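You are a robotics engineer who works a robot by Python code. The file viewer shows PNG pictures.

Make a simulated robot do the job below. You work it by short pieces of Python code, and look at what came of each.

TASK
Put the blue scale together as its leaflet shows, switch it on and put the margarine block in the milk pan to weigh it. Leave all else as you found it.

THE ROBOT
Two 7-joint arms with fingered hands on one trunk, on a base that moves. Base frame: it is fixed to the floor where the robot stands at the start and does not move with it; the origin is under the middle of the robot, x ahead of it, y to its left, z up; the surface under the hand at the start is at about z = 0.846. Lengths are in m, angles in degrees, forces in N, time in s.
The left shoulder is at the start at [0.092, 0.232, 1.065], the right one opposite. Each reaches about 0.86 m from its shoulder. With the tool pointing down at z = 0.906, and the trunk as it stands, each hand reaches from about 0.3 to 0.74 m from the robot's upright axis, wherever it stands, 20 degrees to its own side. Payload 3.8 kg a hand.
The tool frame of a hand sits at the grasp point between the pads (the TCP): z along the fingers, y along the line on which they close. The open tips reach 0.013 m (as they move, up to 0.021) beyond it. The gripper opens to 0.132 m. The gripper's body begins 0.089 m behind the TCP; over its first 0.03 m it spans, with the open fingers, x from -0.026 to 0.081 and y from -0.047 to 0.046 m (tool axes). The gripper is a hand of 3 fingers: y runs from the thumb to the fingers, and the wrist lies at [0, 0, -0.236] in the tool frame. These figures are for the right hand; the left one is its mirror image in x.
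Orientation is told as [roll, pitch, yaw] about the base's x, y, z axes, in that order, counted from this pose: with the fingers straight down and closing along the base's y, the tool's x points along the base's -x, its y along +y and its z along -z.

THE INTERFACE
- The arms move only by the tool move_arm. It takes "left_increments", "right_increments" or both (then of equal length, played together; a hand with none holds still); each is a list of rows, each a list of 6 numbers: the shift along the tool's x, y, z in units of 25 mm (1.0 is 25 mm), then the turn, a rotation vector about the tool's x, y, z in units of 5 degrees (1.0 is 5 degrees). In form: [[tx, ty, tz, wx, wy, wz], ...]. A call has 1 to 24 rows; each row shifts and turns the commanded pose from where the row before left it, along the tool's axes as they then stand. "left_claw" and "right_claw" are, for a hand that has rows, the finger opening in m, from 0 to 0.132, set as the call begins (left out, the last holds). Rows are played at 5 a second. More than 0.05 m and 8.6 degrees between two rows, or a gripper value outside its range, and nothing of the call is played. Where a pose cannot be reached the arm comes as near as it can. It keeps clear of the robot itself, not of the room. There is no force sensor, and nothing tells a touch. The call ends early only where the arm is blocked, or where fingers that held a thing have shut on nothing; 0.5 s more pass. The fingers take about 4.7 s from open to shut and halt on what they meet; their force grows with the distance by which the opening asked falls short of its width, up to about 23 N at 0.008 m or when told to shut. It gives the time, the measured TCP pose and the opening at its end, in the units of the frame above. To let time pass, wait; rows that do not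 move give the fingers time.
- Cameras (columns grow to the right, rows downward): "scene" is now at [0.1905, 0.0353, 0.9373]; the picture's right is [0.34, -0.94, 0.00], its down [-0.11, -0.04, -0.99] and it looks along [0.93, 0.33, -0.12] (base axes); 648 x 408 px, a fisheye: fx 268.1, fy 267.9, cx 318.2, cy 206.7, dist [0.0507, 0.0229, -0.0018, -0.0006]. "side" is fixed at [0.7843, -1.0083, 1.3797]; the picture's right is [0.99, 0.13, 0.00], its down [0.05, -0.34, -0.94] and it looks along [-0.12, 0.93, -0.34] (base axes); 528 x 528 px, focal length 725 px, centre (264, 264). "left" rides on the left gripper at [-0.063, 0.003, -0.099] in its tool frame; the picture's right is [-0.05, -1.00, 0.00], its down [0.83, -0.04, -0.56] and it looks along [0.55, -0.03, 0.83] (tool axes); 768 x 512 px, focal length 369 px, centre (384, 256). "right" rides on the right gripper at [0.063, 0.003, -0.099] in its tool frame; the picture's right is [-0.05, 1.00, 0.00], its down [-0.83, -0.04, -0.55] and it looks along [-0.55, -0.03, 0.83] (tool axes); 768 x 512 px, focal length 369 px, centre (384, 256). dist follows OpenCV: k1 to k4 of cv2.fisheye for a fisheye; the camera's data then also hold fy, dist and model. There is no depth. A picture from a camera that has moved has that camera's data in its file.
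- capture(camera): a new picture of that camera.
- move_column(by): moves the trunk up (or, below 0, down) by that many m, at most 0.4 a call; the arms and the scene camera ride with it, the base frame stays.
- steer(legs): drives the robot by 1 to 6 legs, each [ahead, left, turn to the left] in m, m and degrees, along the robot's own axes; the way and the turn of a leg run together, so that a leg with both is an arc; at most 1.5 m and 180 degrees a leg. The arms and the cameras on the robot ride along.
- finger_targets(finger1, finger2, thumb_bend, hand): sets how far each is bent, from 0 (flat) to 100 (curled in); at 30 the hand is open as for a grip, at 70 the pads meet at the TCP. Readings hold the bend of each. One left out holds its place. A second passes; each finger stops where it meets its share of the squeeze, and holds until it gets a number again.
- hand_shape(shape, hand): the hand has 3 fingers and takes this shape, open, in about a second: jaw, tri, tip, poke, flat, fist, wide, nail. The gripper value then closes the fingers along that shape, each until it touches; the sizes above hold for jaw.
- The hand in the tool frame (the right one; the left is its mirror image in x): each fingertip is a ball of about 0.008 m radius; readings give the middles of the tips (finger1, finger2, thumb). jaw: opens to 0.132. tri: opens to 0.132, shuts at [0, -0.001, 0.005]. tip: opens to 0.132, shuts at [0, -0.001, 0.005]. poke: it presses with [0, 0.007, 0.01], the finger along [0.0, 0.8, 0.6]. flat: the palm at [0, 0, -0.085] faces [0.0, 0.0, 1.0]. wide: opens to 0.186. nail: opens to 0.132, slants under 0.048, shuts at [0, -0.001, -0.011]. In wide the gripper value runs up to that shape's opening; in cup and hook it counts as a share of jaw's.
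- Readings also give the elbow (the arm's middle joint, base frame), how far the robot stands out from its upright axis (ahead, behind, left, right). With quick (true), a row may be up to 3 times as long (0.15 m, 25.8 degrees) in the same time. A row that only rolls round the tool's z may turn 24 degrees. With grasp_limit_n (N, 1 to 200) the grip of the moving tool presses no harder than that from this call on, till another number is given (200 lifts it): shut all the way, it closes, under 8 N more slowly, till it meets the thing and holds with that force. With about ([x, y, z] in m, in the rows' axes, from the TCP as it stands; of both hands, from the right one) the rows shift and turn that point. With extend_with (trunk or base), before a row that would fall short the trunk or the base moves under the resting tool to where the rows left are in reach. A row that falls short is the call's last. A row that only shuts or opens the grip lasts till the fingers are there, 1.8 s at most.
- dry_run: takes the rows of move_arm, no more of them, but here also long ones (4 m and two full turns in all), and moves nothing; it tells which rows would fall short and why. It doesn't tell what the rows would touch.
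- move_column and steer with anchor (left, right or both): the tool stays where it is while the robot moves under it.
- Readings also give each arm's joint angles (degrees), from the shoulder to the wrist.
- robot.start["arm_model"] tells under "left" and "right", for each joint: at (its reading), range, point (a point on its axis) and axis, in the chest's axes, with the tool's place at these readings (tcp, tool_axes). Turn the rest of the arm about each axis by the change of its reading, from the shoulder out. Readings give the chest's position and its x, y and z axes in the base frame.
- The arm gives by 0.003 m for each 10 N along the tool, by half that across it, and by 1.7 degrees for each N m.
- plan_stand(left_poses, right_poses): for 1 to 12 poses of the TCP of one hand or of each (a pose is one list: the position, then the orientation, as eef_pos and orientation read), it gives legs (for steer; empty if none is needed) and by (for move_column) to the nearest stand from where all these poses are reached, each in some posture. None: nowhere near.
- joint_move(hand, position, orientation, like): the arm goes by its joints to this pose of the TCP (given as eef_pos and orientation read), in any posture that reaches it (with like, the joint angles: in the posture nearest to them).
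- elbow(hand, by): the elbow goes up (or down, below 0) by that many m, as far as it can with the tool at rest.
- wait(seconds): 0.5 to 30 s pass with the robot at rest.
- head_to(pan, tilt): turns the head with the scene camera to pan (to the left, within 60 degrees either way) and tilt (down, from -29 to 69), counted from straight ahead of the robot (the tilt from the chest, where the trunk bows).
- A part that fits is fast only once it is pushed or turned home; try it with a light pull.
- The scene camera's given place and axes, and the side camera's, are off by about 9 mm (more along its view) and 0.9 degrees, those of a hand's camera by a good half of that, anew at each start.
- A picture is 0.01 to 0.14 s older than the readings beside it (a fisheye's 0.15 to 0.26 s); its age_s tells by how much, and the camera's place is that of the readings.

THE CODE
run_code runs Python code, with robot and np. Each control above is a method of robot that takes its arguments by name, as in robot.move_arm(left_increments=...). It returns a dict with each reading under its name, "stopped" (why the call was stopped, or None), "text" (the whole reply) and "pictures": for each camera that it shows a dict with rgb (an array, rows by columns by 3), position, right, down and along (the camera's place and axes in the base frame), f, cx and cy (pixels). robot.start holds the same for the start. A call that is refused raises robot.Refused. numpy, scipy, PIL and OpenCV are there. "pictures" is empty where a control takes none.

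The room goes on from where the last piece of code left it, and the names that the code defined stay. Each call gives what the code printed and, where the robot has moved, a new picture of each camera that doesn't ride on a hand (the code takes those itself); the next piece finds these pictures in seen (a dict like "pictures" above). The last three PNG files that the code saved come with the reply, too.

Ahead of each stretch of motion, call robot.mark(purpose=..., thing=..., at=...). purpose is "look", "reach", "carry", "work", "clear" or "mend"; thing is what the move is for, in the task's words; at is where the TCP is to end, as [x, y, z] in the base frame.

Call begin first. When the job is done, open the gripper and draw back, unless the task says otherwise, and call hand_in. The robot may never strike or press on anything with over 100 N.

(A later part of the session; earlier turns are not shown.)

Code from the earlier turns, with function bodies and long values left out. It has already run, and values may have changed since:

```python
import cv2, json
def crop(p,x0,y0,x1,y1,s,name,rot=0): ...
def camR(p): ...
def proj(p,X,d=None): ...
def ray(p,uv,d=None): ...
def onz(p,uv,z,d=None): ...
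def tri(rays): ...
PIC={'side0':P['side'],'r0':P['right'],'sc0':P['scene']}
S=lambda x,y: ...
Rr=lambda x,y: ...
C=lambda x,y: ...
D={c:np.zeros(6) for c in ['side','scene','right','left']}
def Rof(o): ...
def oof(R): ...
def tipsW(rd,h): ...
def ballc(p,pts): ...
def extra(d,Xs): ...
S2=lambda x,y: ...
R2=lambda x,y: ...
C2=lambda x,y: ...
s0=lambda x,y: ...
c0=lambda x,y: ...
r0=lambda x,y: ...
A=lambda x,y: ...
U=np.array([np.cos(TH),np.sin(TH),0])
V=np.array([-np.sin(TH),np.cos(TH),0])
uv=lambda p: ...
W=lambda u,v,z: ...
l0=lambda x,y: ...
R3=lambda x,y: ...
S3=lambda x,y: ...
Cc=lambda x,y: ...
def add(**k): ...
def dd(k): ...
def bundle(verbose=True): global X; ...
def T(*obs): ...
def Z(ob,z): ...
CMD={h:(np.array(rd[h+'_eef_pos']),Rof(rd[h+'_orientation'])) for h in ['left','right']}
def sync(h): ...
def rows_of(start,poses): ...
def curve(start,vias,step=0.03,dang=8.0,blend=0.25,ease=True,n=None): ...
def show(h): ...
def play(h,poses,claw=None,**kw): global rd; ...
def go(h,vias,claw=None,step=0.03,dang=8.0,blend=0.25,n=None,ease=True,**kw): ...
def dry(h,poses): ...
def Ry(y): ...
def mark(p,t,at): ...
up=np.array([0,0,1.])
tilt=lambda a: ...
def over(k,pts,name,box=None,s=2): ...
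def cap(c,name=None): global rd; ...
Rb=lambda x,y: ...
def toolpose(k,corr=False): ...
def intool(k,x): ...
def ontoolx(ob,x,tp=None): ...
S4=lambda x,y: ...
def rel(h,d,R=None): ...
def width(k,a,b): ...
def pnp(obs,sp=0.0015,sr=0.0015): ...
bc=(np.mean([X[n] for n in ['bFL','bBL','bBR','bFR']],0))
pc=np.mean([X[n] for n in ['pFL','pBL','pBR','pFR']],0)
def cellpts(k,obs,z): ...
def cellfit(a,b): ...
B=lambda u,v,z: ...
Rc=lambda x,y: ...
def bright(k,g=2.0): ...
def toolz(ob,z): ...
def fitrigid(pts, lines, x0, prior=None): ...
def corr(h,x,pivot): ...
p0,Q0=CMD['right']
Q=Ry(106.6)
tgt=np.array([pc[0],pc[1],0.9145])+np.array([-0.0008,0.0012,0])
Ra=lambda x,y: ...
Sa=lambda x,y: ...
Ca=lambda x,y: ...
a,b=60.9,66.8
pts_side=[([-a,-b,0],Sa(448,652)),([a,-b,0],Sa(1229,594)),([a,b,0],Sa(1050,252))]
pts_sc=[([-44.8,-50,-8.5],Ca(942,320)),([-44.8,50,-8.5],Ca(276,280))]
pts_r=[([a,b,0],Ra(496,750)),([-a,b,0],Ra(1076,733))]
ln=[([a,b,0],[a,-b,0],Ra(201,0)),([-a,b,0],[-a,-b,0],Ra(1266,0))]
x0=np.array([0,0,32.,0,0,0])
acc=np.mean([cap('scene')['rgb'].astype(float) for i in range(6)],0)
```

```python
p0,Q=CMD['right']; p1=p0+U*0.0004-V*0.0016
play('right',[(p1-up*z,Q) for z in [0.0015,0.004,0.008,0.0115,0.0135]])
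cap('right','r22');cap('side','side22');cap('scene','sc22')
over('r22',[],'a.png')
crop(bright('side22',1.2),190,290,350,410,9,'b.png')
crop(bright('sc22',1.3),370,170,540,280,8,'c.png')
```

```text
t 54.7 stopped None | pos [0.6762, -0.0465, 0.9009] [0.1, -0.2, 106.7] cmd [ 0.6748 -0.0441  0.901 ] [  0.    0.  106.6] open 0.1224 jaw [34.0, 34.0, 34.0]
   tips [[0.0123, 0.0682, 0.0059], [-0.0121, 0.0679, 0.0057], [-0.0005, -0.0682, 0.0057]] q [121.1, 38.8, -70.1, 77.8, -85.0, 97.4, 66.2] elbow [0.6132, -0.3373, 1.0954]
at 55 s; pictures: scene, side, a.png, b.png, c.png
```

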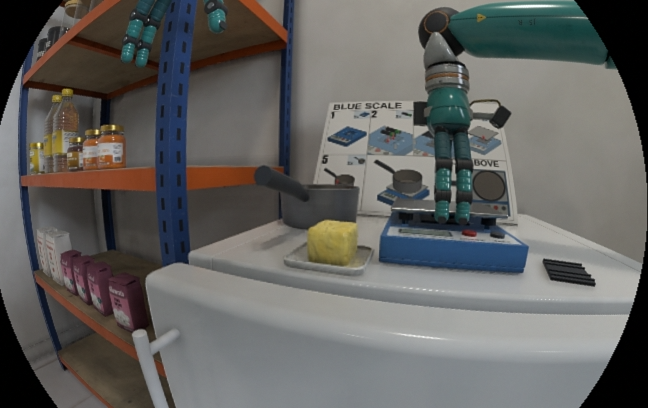

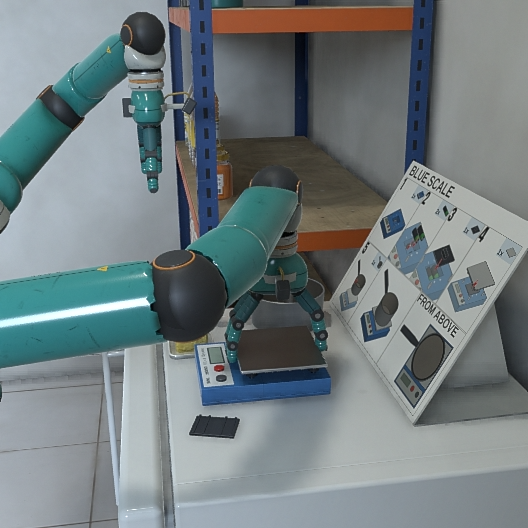

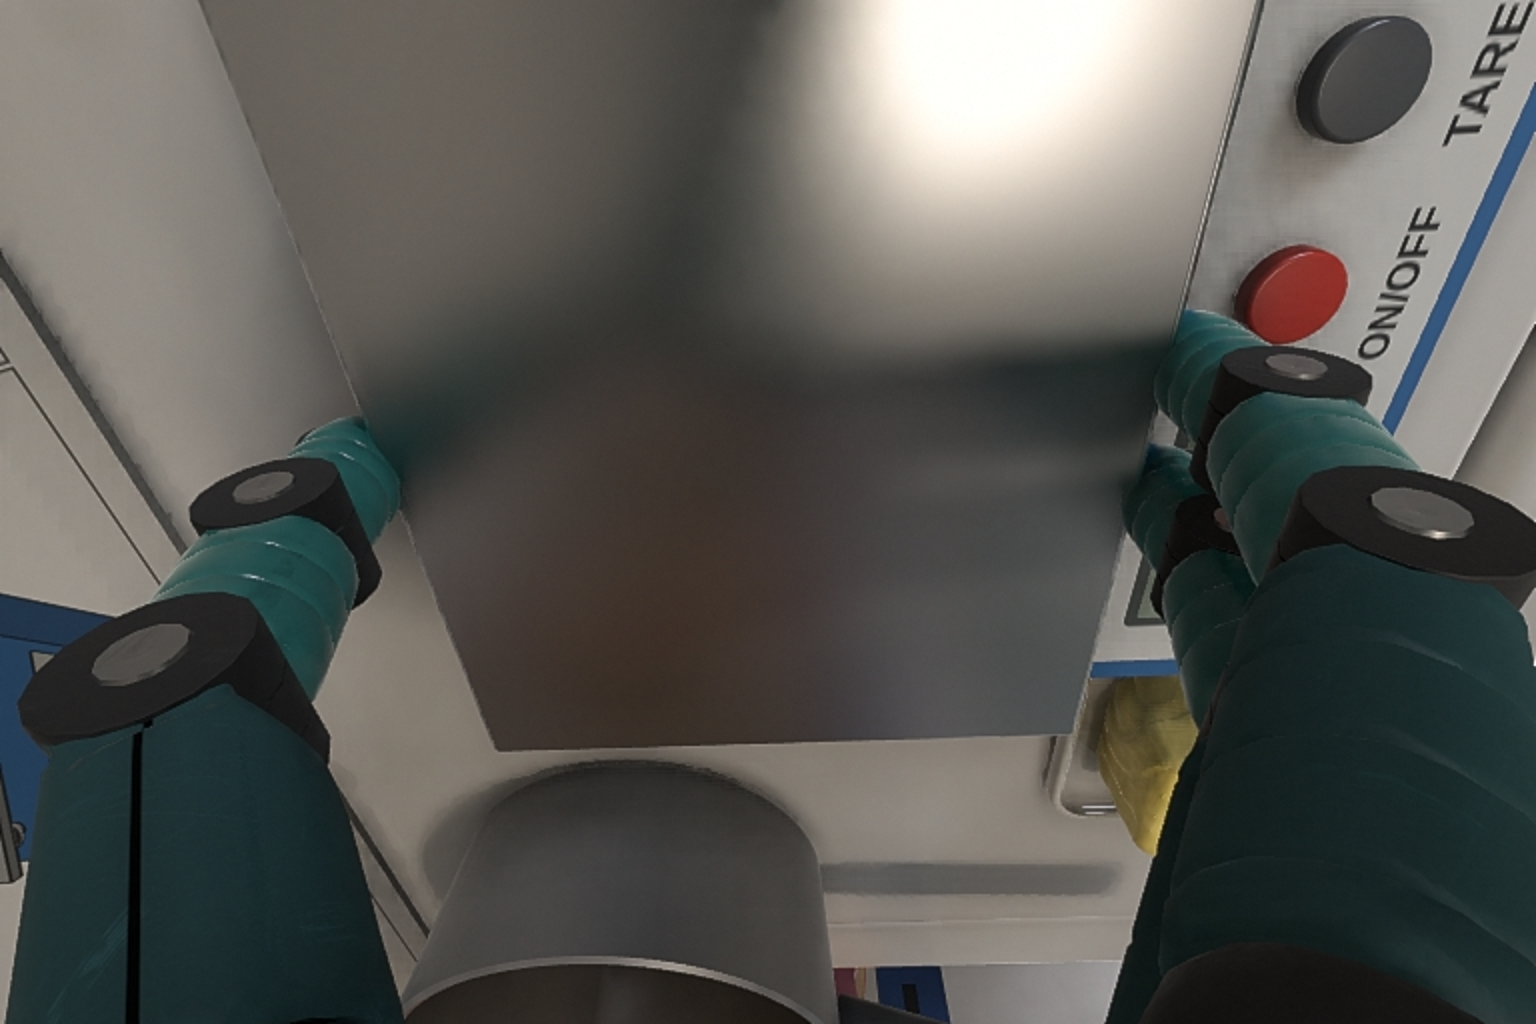

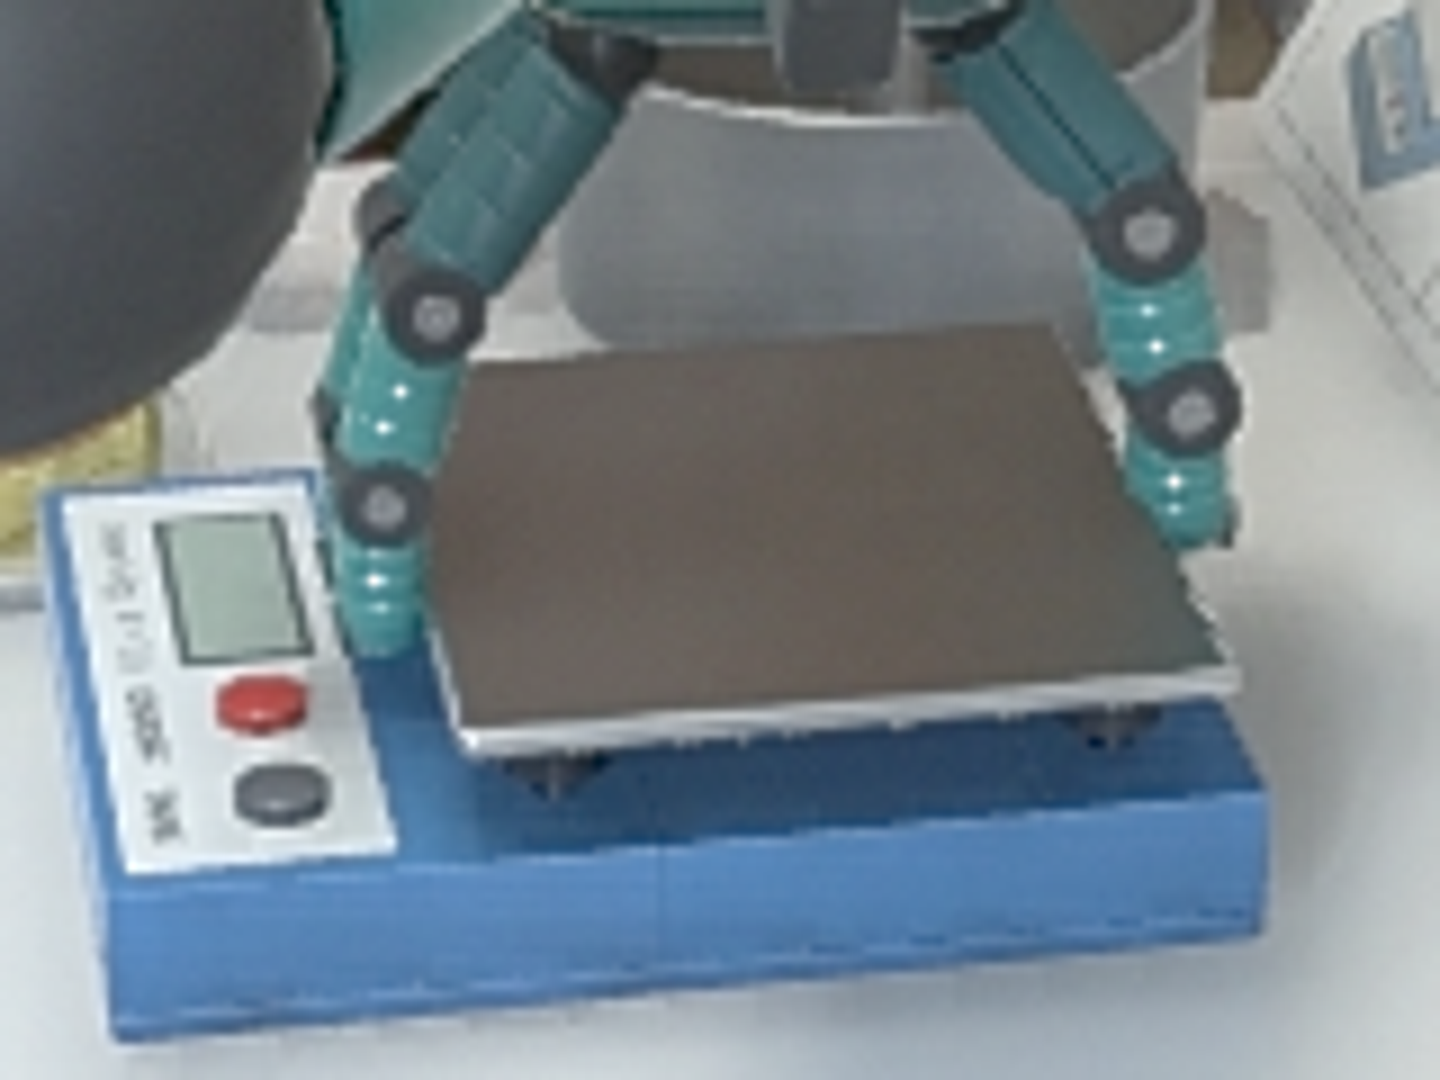

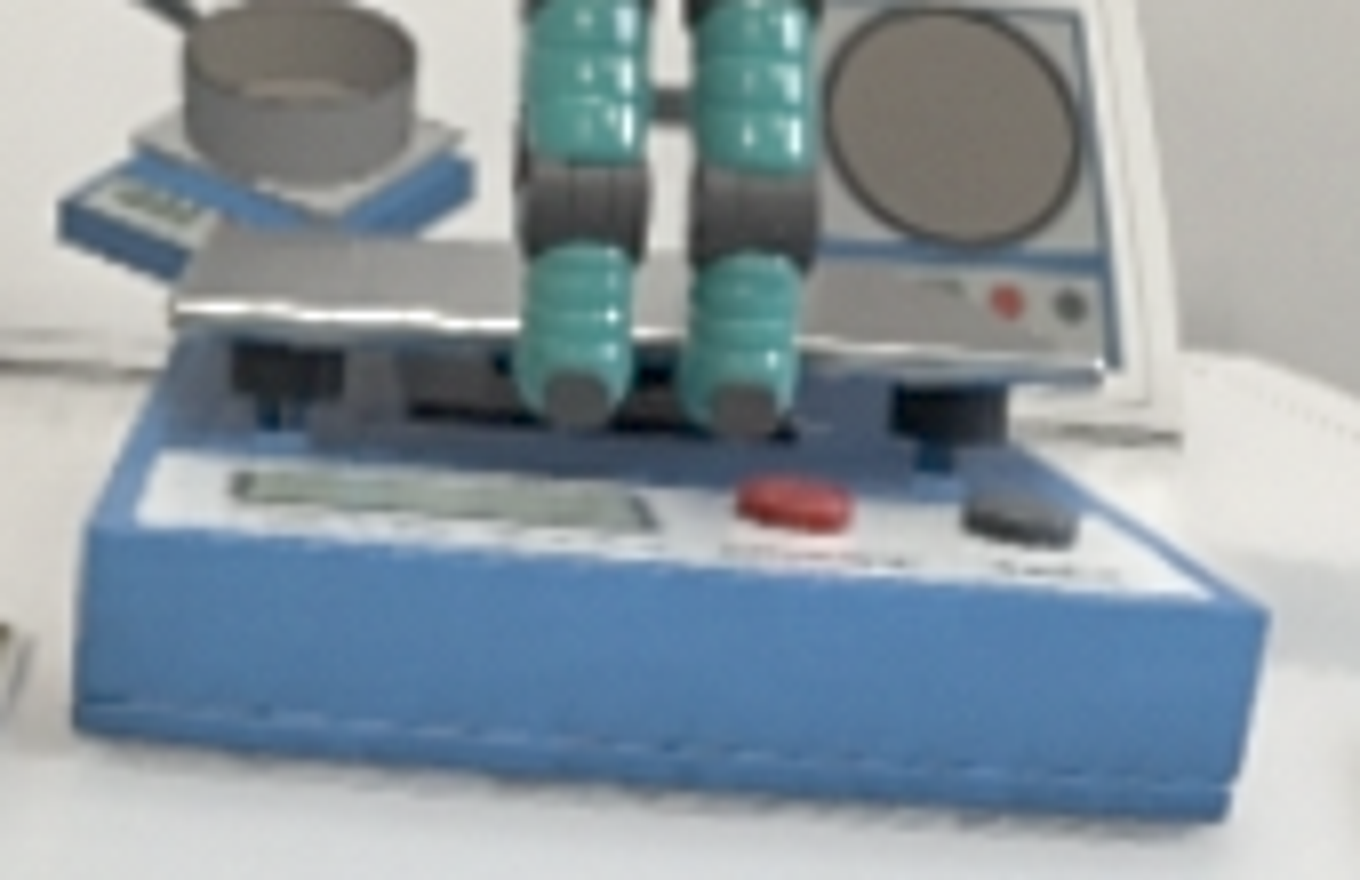

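```python
p0,Q=CMD['right']; ppl=p0.copy()
mark('work','weighing platform',p0-up*0.002)
play('right',[(p0-up*z,Q) for z in [0.0025,0.0045,0.006]])
cap('right','r23');cap('side','side23');cap('scene','sc23')
def redc(k):
    im=PIC[k]['rgb'].astype(float); m=(im[...,0]>90)&(im[...,0]>2*im[...,1])&(im[...,0]>2*im[...,2]); m[:,:560]=0; m[260:]=0
    y,x=np.nonzero(m); return x.mean(),y.mean(),len(x)
def tarec(k):
    im=PIC[k]['rgb'].astype(float).mean(2); m=(im<105).astype(np.uint8); m[100:]=0;m[:,:625]=0
    n,l,s,c=cv2.connectedComponentsWithStats(cv2.morphologyEx(m,cv2.MORPH_OPEN,np.ones((7,7)))); i=1+np.argmax(s[1:,4]); return c[i],s[i]
for k in ['r21','r22','r23']: print(redc(k),tarec(k))
over('r23',[],'a.png')
crop(bright('side23',1.2),190,290,350,410,9,'b.png')
crop(bright('sc23',1.3),370,170,540,280,8,'c.png')
```

```text
t 55.6 stopped None | pos [0.6765, -0.0452, 0.9008] [-0.1, -0.2, 106.7] cmd [ 0.6748 -0.0441  0.895 ] [  0.    0.  106.6] open 0.122 jaw [34.0, 34.0, 34.0]
   tips [[0.0126, 0.0676, 0.0069], [-0.0117, 0.0669, 0.0054], [-0.0005, -0.0682, 0.0057]] q [120.9, 38.8, -70.1, 78.0, -85.2, 97.1, 66.3] elbow [0.6093, -0.3356, 1.0945]
(np.float64(627.6622654621265), np.float64(128.8262682418346), 1439) (array([653.4647,  27.7353]), array([ 625,    0,   61,   59, 2815], dtype=int32))
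(np.float64(649.0661672908864), np.float64(147.5661672908864), 1602) (array([678.6628,  41.2694]), array([ 642,    8,   74,   66, 3482], dtype=int32))
(np.float64(652.4004839685421), np.float64(148.7199032062916), 1653) (array([683.2846,  40.9818]), array([ 646,    8,   75,   66, 3570], dtype=int32))
at 56 s; pictures: scene, side, a.png, b.png, c.png
```

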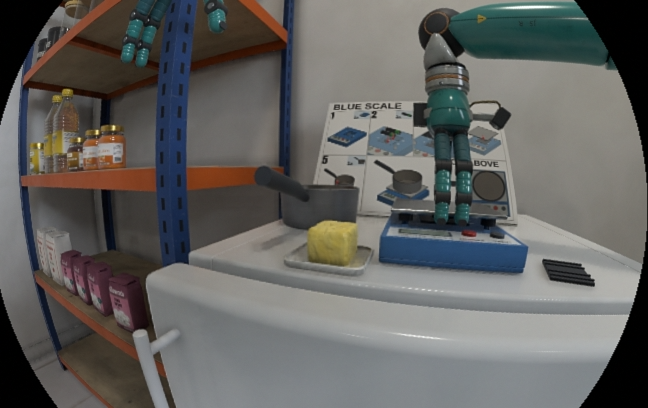

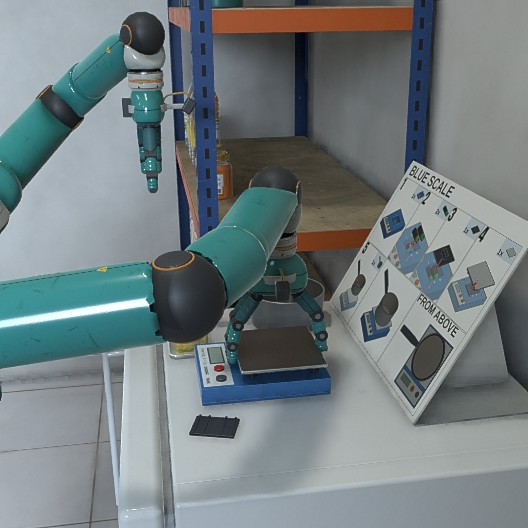

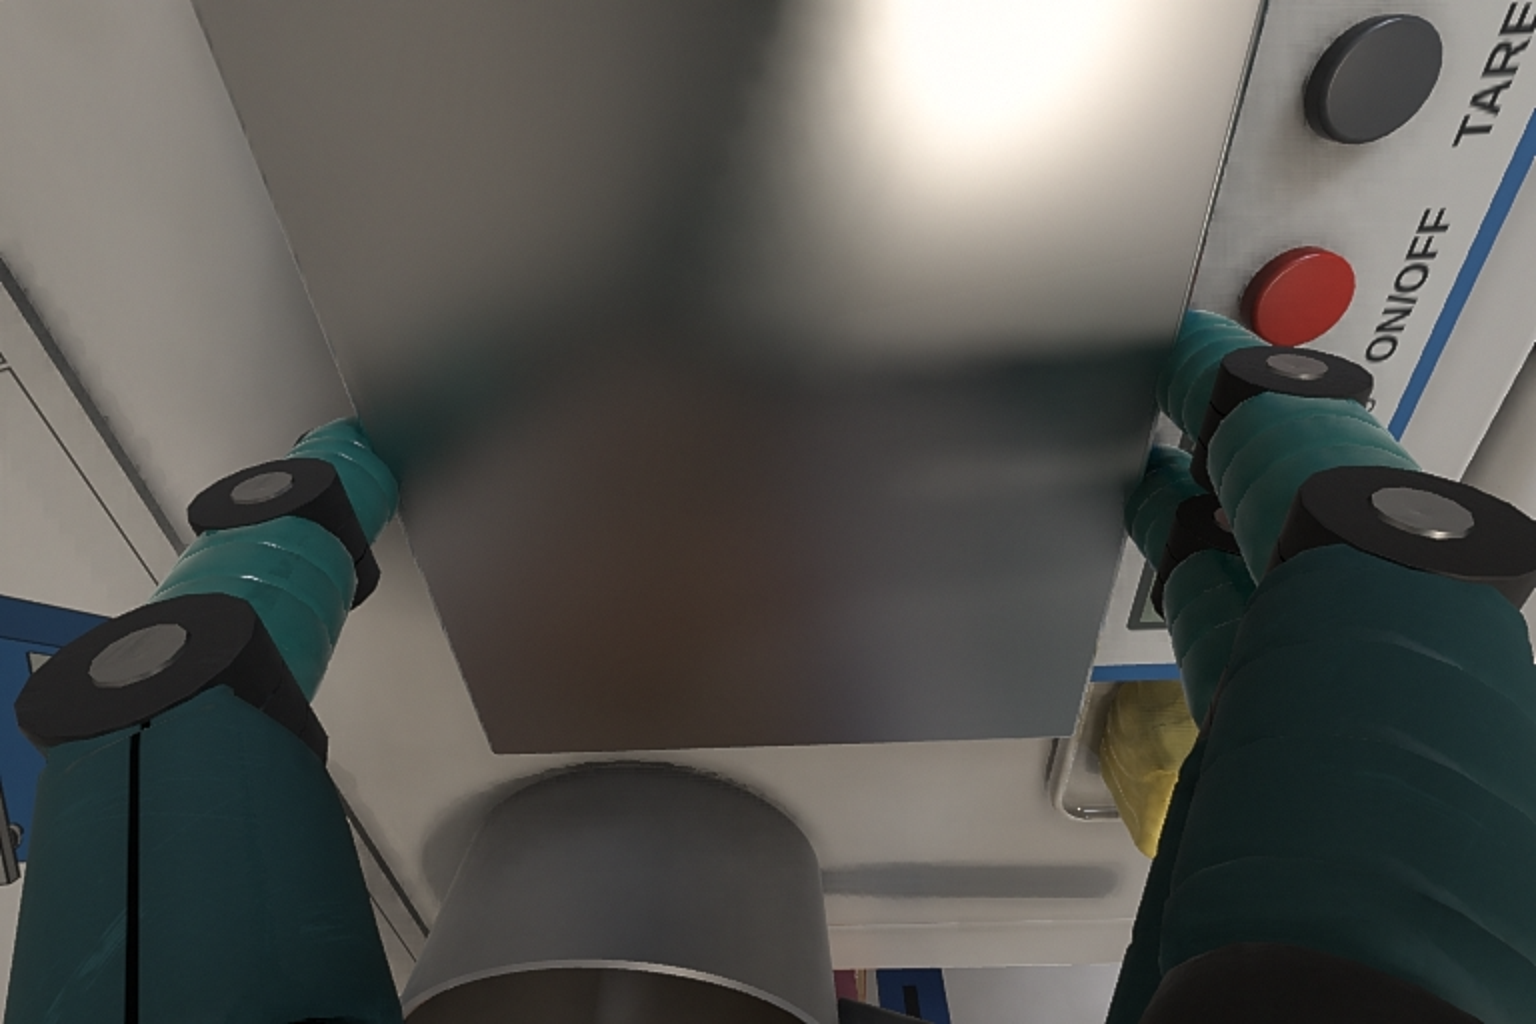

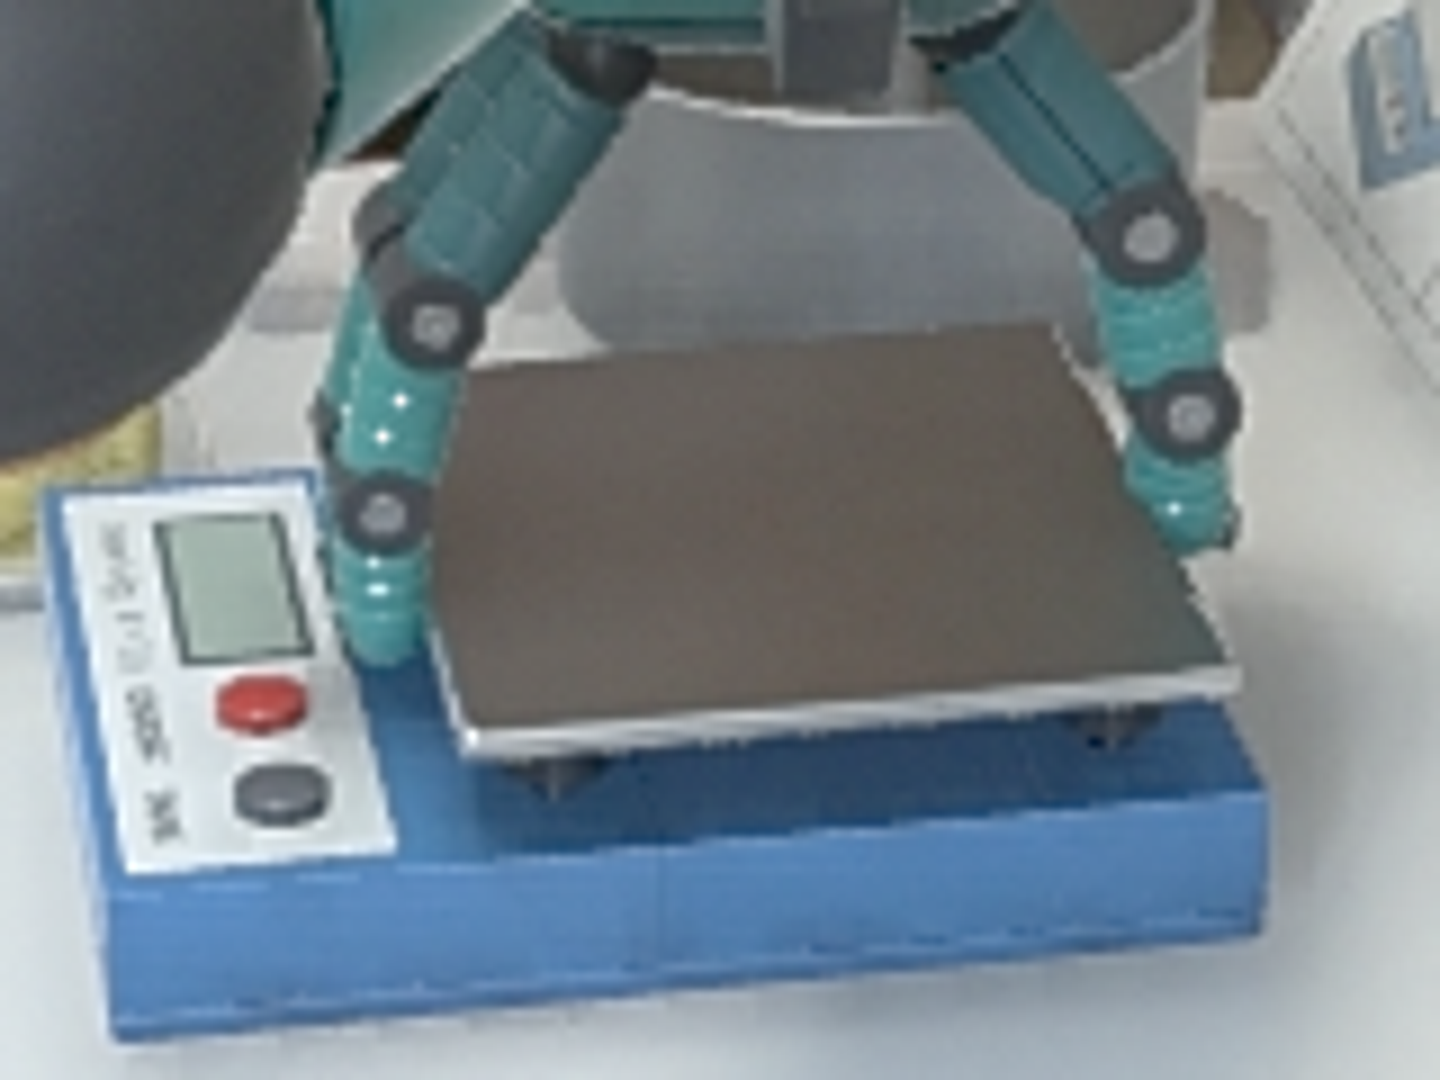

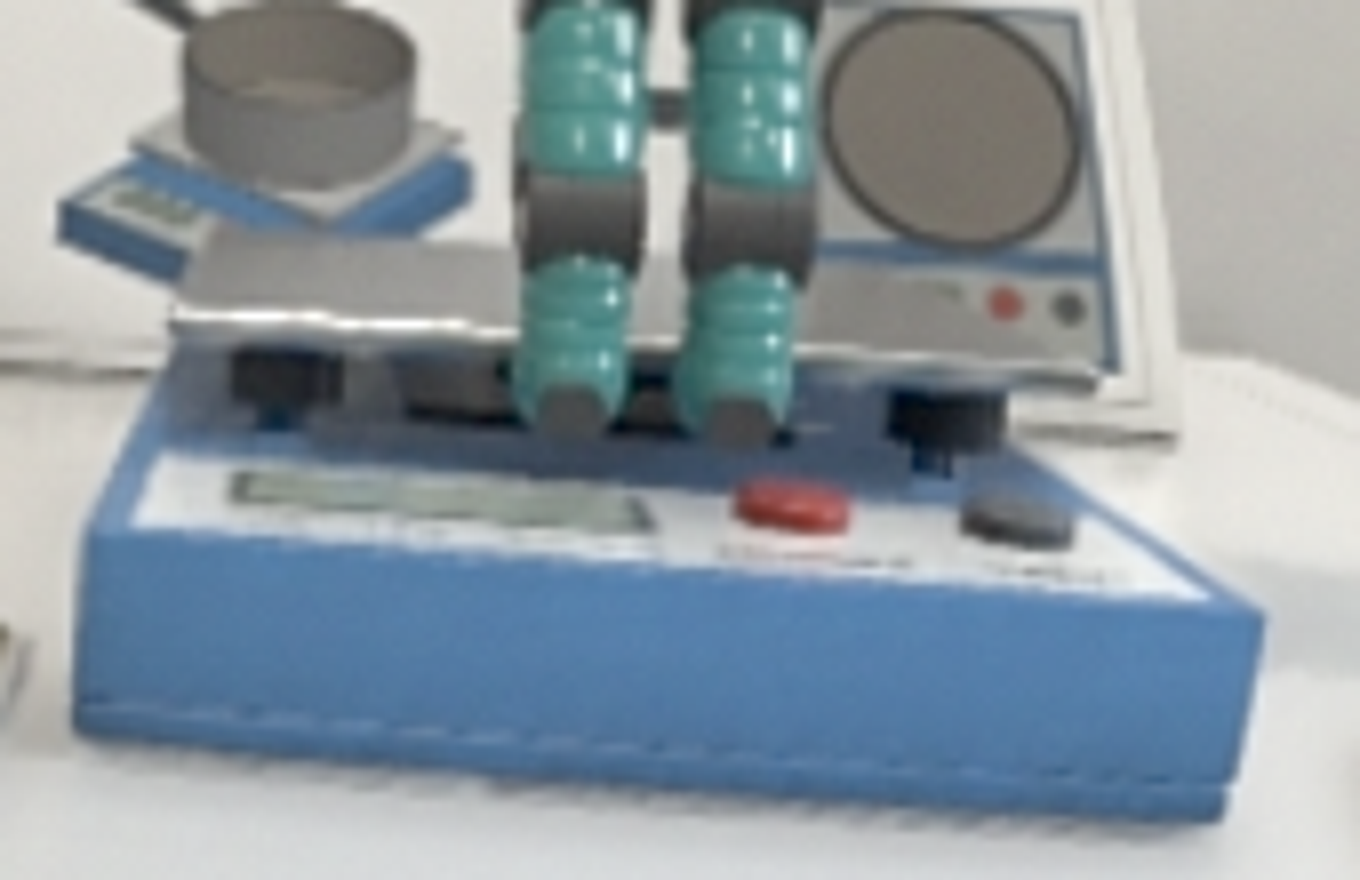

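```python
play('right',[(ppl+up*z,Q) for z in [-0.003,0.0,0.0012]])
cap('right','r24');cap('side','side24');cap('scene','sc24')
for k in ['r22','r23','r24']: print(redc(k),tarec(k))
def edge(k,x0,x1,y0,y1):
    im=PIC[k]['rgb'].astype(float)[y0:y1,x0:x1,:].mean(2); w=np.clip(im-115,0,None); return (w*np.arange(y0,y1)[:,None]).sum()/w.sum()
for k in ['side22','side23','side24']: print(k,edge(k,245,275,364,378),edge(k,290,322,361,374))
over('r24',[],'a.png')
crop(bright('side24',1.2),190,290,350,410,9,'b.png')
crop(bright('sc24',1.3),370,170,540,280,8,'c.png')
```

```text
t 56.4 stopped None | pos [0.6763, -0.0454, 0.9002] [0.1, 0.1, 106.7] cmd [ 0.6748 -0.0441  0.9022] [  0.    0.  106.6] open 0.122 jaw [34.0, 34.0, 34.0]
   tips [[0.0126, 0.0676, 0.0069], [-0.0117, 0.0669, 0.0054], [-0.0005, -0.0682, 0.0057]] q [121.1, 38.7, -70.1, 77.8, -85.0, 97.4, 66.3] elbow [0.6106, -0.333, 1.0976]
(np.float64(649.0661672908864), np.float64(147.5661672908864), 1602) (array([678.6628,  41.2694]), array([ 642,    8,   74,   66, 3482], dtype=int32))
(np.float64(652.4004839685421), np.float64(148.7199032062916), 1653) (array([683.2846,  40.9818]), array([ 646,    8,   75,   66, 3570], dtype=int32))
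(np.float64(649.3516687268233), np.float64(146.7107540173053), 1618) (array([678.583 ,  40.2309]), array([ 640,    6,   77,   68, 3616], dtype=int32))
side22 370.2941795231416 366.2262118491921
side23 370.5360998650473 366.16043613707166
side24 370.2397188049209 366.023842917251
at 56 s; pictures: scene, side, a.png, b.png, c.png
```

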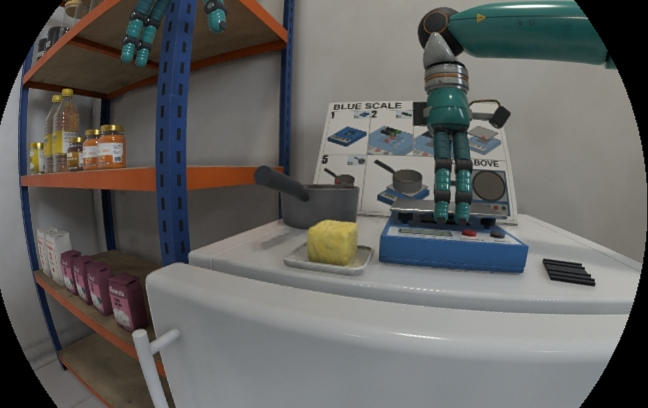

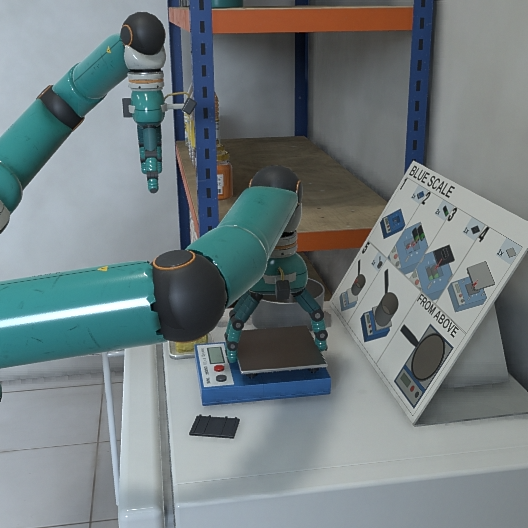

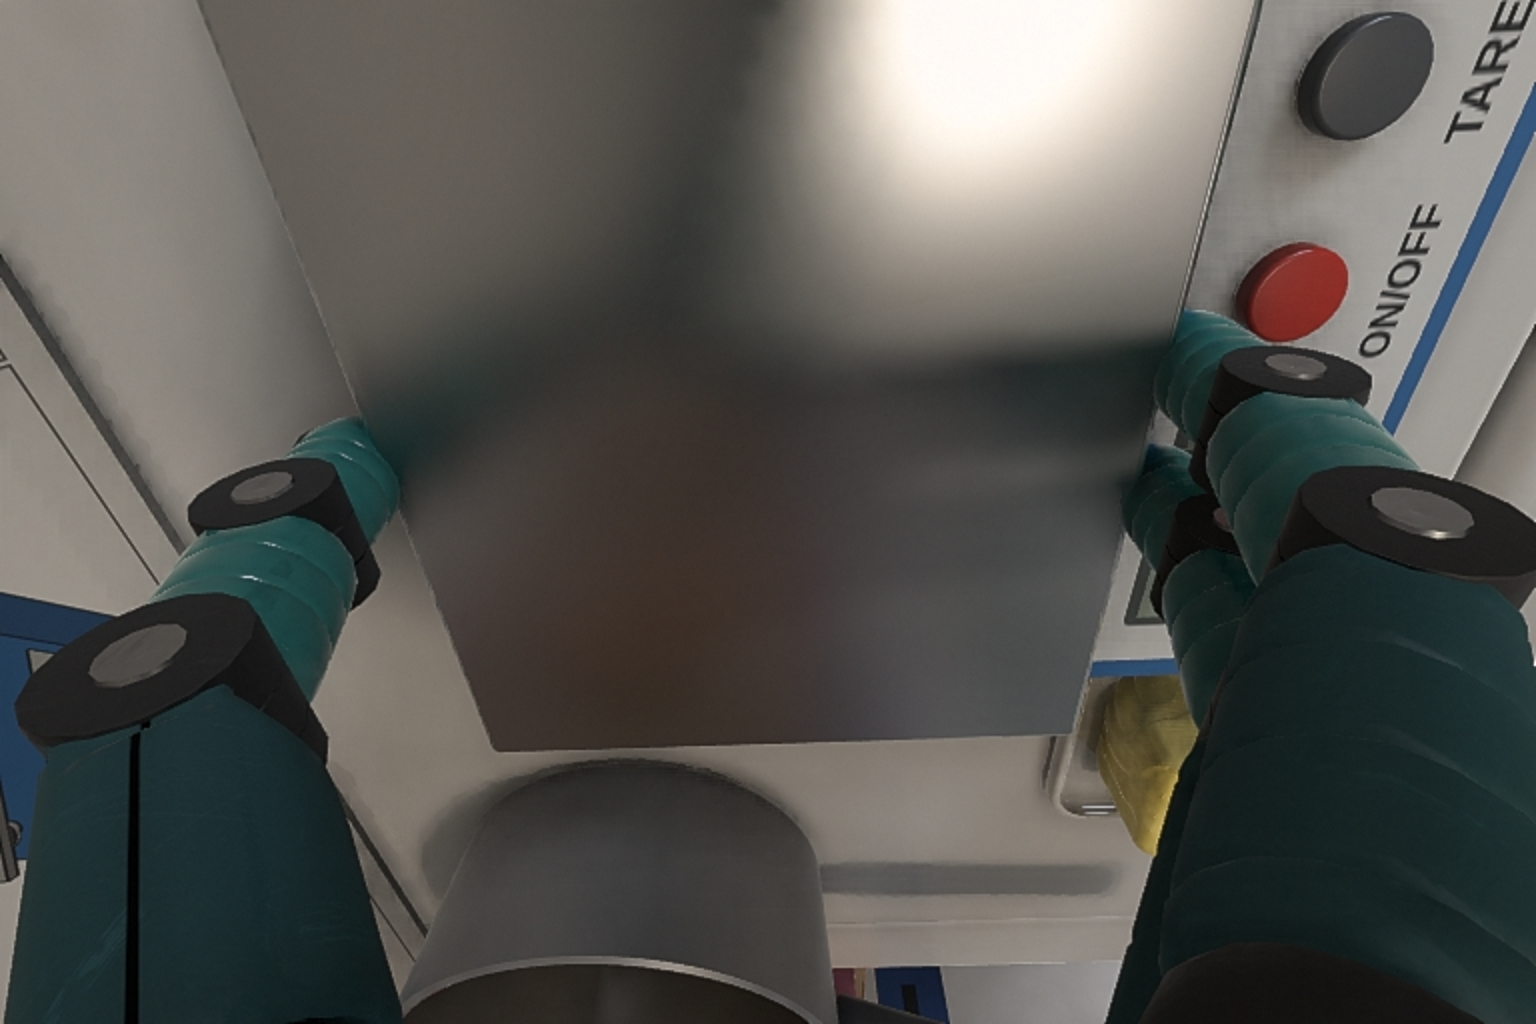

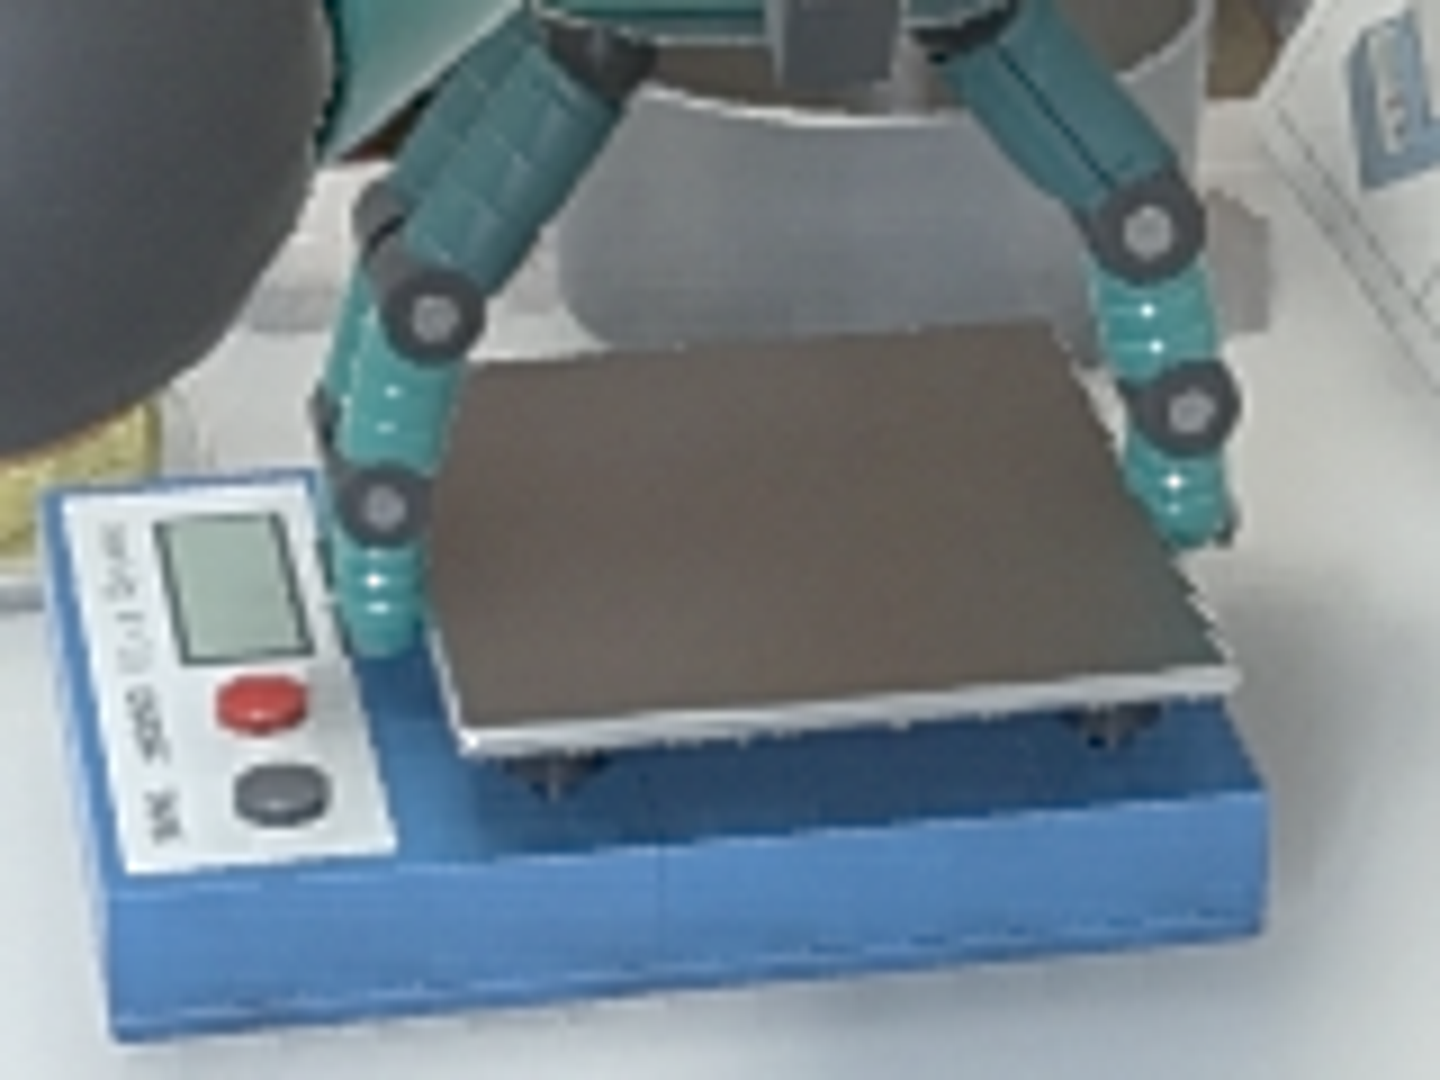

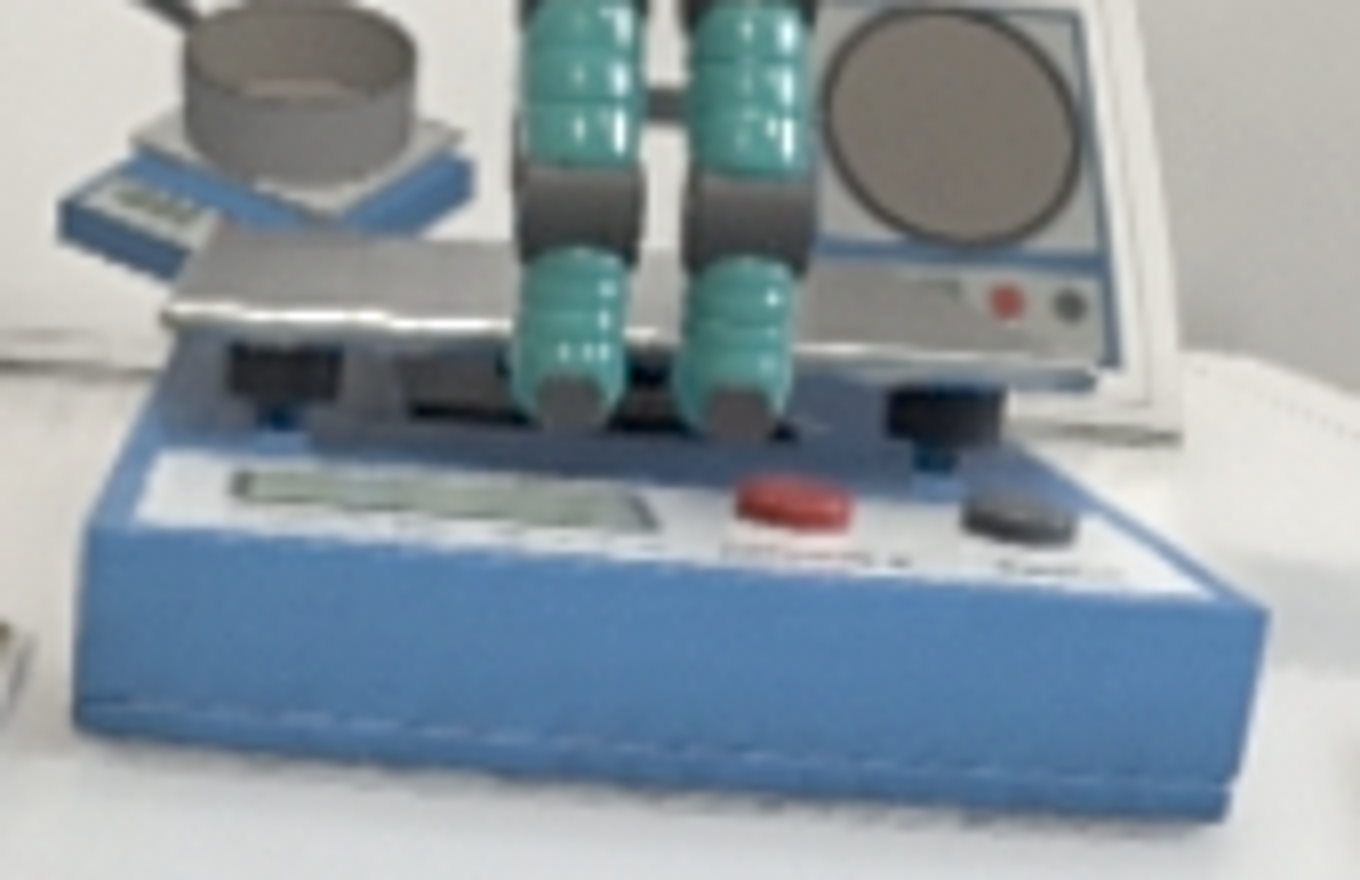

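```python
def subedge(k,xs,y0,y1):
    im=PIC[k]['rgb'].astype(float).mean(2); o=[]
    for x in xs:
        c=im[y0:y1,x]; g=np.diff(c); i=np.argmax(g); w=np.clip(g[max(i-1,0):i+2],0,None); o.append(y0+(w*(np.arange(max(i-1,0),i+2)[:len(w)]+1)).sum()/w.sum())
    return np.polyfit(np.array(xs)-285,o,1)
for k,y in [('side21',350),('side22',358),('side23',358),('side24',358)]:
    e=subedge(k,list(range(250,320)),y,y+16); print(k,e)
for v,z in [(-65.0,32.9),(-66.6,32.9),(-66.6,19.4),(-66.2,19.4),(-66.2,20.6)]:
    A_=proj(PIC['side24'],B(-60,v,z),D['side']);B_=proj(PIC['side24'],B(60,v,z),D['side']); print(v,z,np.interp(285,[A_[0],B_[0]],[A_[1],B_[1]]))
for k,r_,t_ in [('r21',(1255.5,258.5),(1319,55)),('r22',(1298,296),(1371,79)),('r23',(1305,298),(1380,78.5)),('r24',(1298.5,293.5),(1372,76))]:
    pnp([('red',(k,(r_[0]/2,r_[1]/2))),('tare',(k,(t_[0]/2,t_[1]/2)))],sp=0.002,sr=0.0005); print(uv(toolpose(k,True)[0]-bc)*1000)
```

```text
side21 [ -0.0793 358.7699]
side22 [ -0.0807 367.6738]
side23 [ -0.0855 367.8572]
side24 [ -0.0841 367.5785]
-65.0 32.9 359.00413577336263
-66.6 32.9 359.54616452447465
-66.6 19.4 368.19100240383176
-66.2 19.4 368.052696384001
-66.2 20.6 367.2876682153938
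r21 [0.3225 1.6047 0.1108] [-0.0014  0.0007 -0.0002] [0.3 0.3]
[ 0.4297  1.723  34.1121]
r22 [-0.6027  0.9015  0.4876] [ 0.0009 -0.0015  0.0018] [0.5 0.5]
[ 0.7795 -0.7592 21.3381]
r23 [-0.6627  1.2761  1.1912] [ 0.0011 -0.0022  0.0024] [0.7 0.6]
[ 0.9602 -0.6165 20.4741]
r24 [-0.7681  0.4848  0.4363] [ 0.0008 -0.0013  0.0013] [0.4 0.4]
[ 0.8221 -0.3656 21.4831]
at 56 s; pictures: none, as the robot has not moved
```

```python
play('right',[(ppl+up*0.0022,Q)])
cap('right','r25');cap('side','side25');cap('scene','sc25')
for k in ['r22','r23','r24','r25']: print(redc(k),tarec(k))
print(subedge('side25',list(range(250,320)),358,374))
over('r25',[],'a.png')
crop(bright('side25',1.2),190,290,350,410,9,'b.png')
crop(bright('sc25',1.3),370,170,540,280,8,'c.png')
```

```text
t 56.8 stopped None | pos [0.6765, -0.045, 0.902] [0.2, 0.1, 106.8] cmd [ 0.6748 -0.0441  0.9032] [  0.    0.  106.6] open 0.122 jaw [34.0, 34.0, 34.0]
   tips [[0.0126, 0.0676, 0.0069], [-0.0117, 0.0669, 0.0054], [-0.0005, -0.0682, 0.0057]] q [121.3, 38.7, -70.0, 77.6, -84.9, 97.6, 66.1] elbow [0.613, -0.3315, 1.0944]
(np.float64(649.0661672908864), np.float64(147.5661672908864), 1602) (array([678.6628,  41.2694]), array([ 642,    8,   74,   66, 3482], dtype=int32))
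(np.float64(652.4004839685421), np.float64(148.7199032062916), 1653) (array([683.2846,  40.9818]), array([ 646,    8,   75,   66, 3570], dtype=int32))
(np.float64(649.3516687268233), np.float64(146.7107540173053), 1618) (array([678.583 ,  40.2309]), array([ 640,    6,   77,   68, 3616], dtype=int32))
(np.float64(646.3009584664537), np.float64(145.12076677316293), 1565) (array([674.0338,  40.1145]), array([ 637,    6,   75,   69, 3582], dtype=int32))
[ -0.0811 366.9552]
at 57 s; pictures: scene, side, a.png, b.png, c.png
```

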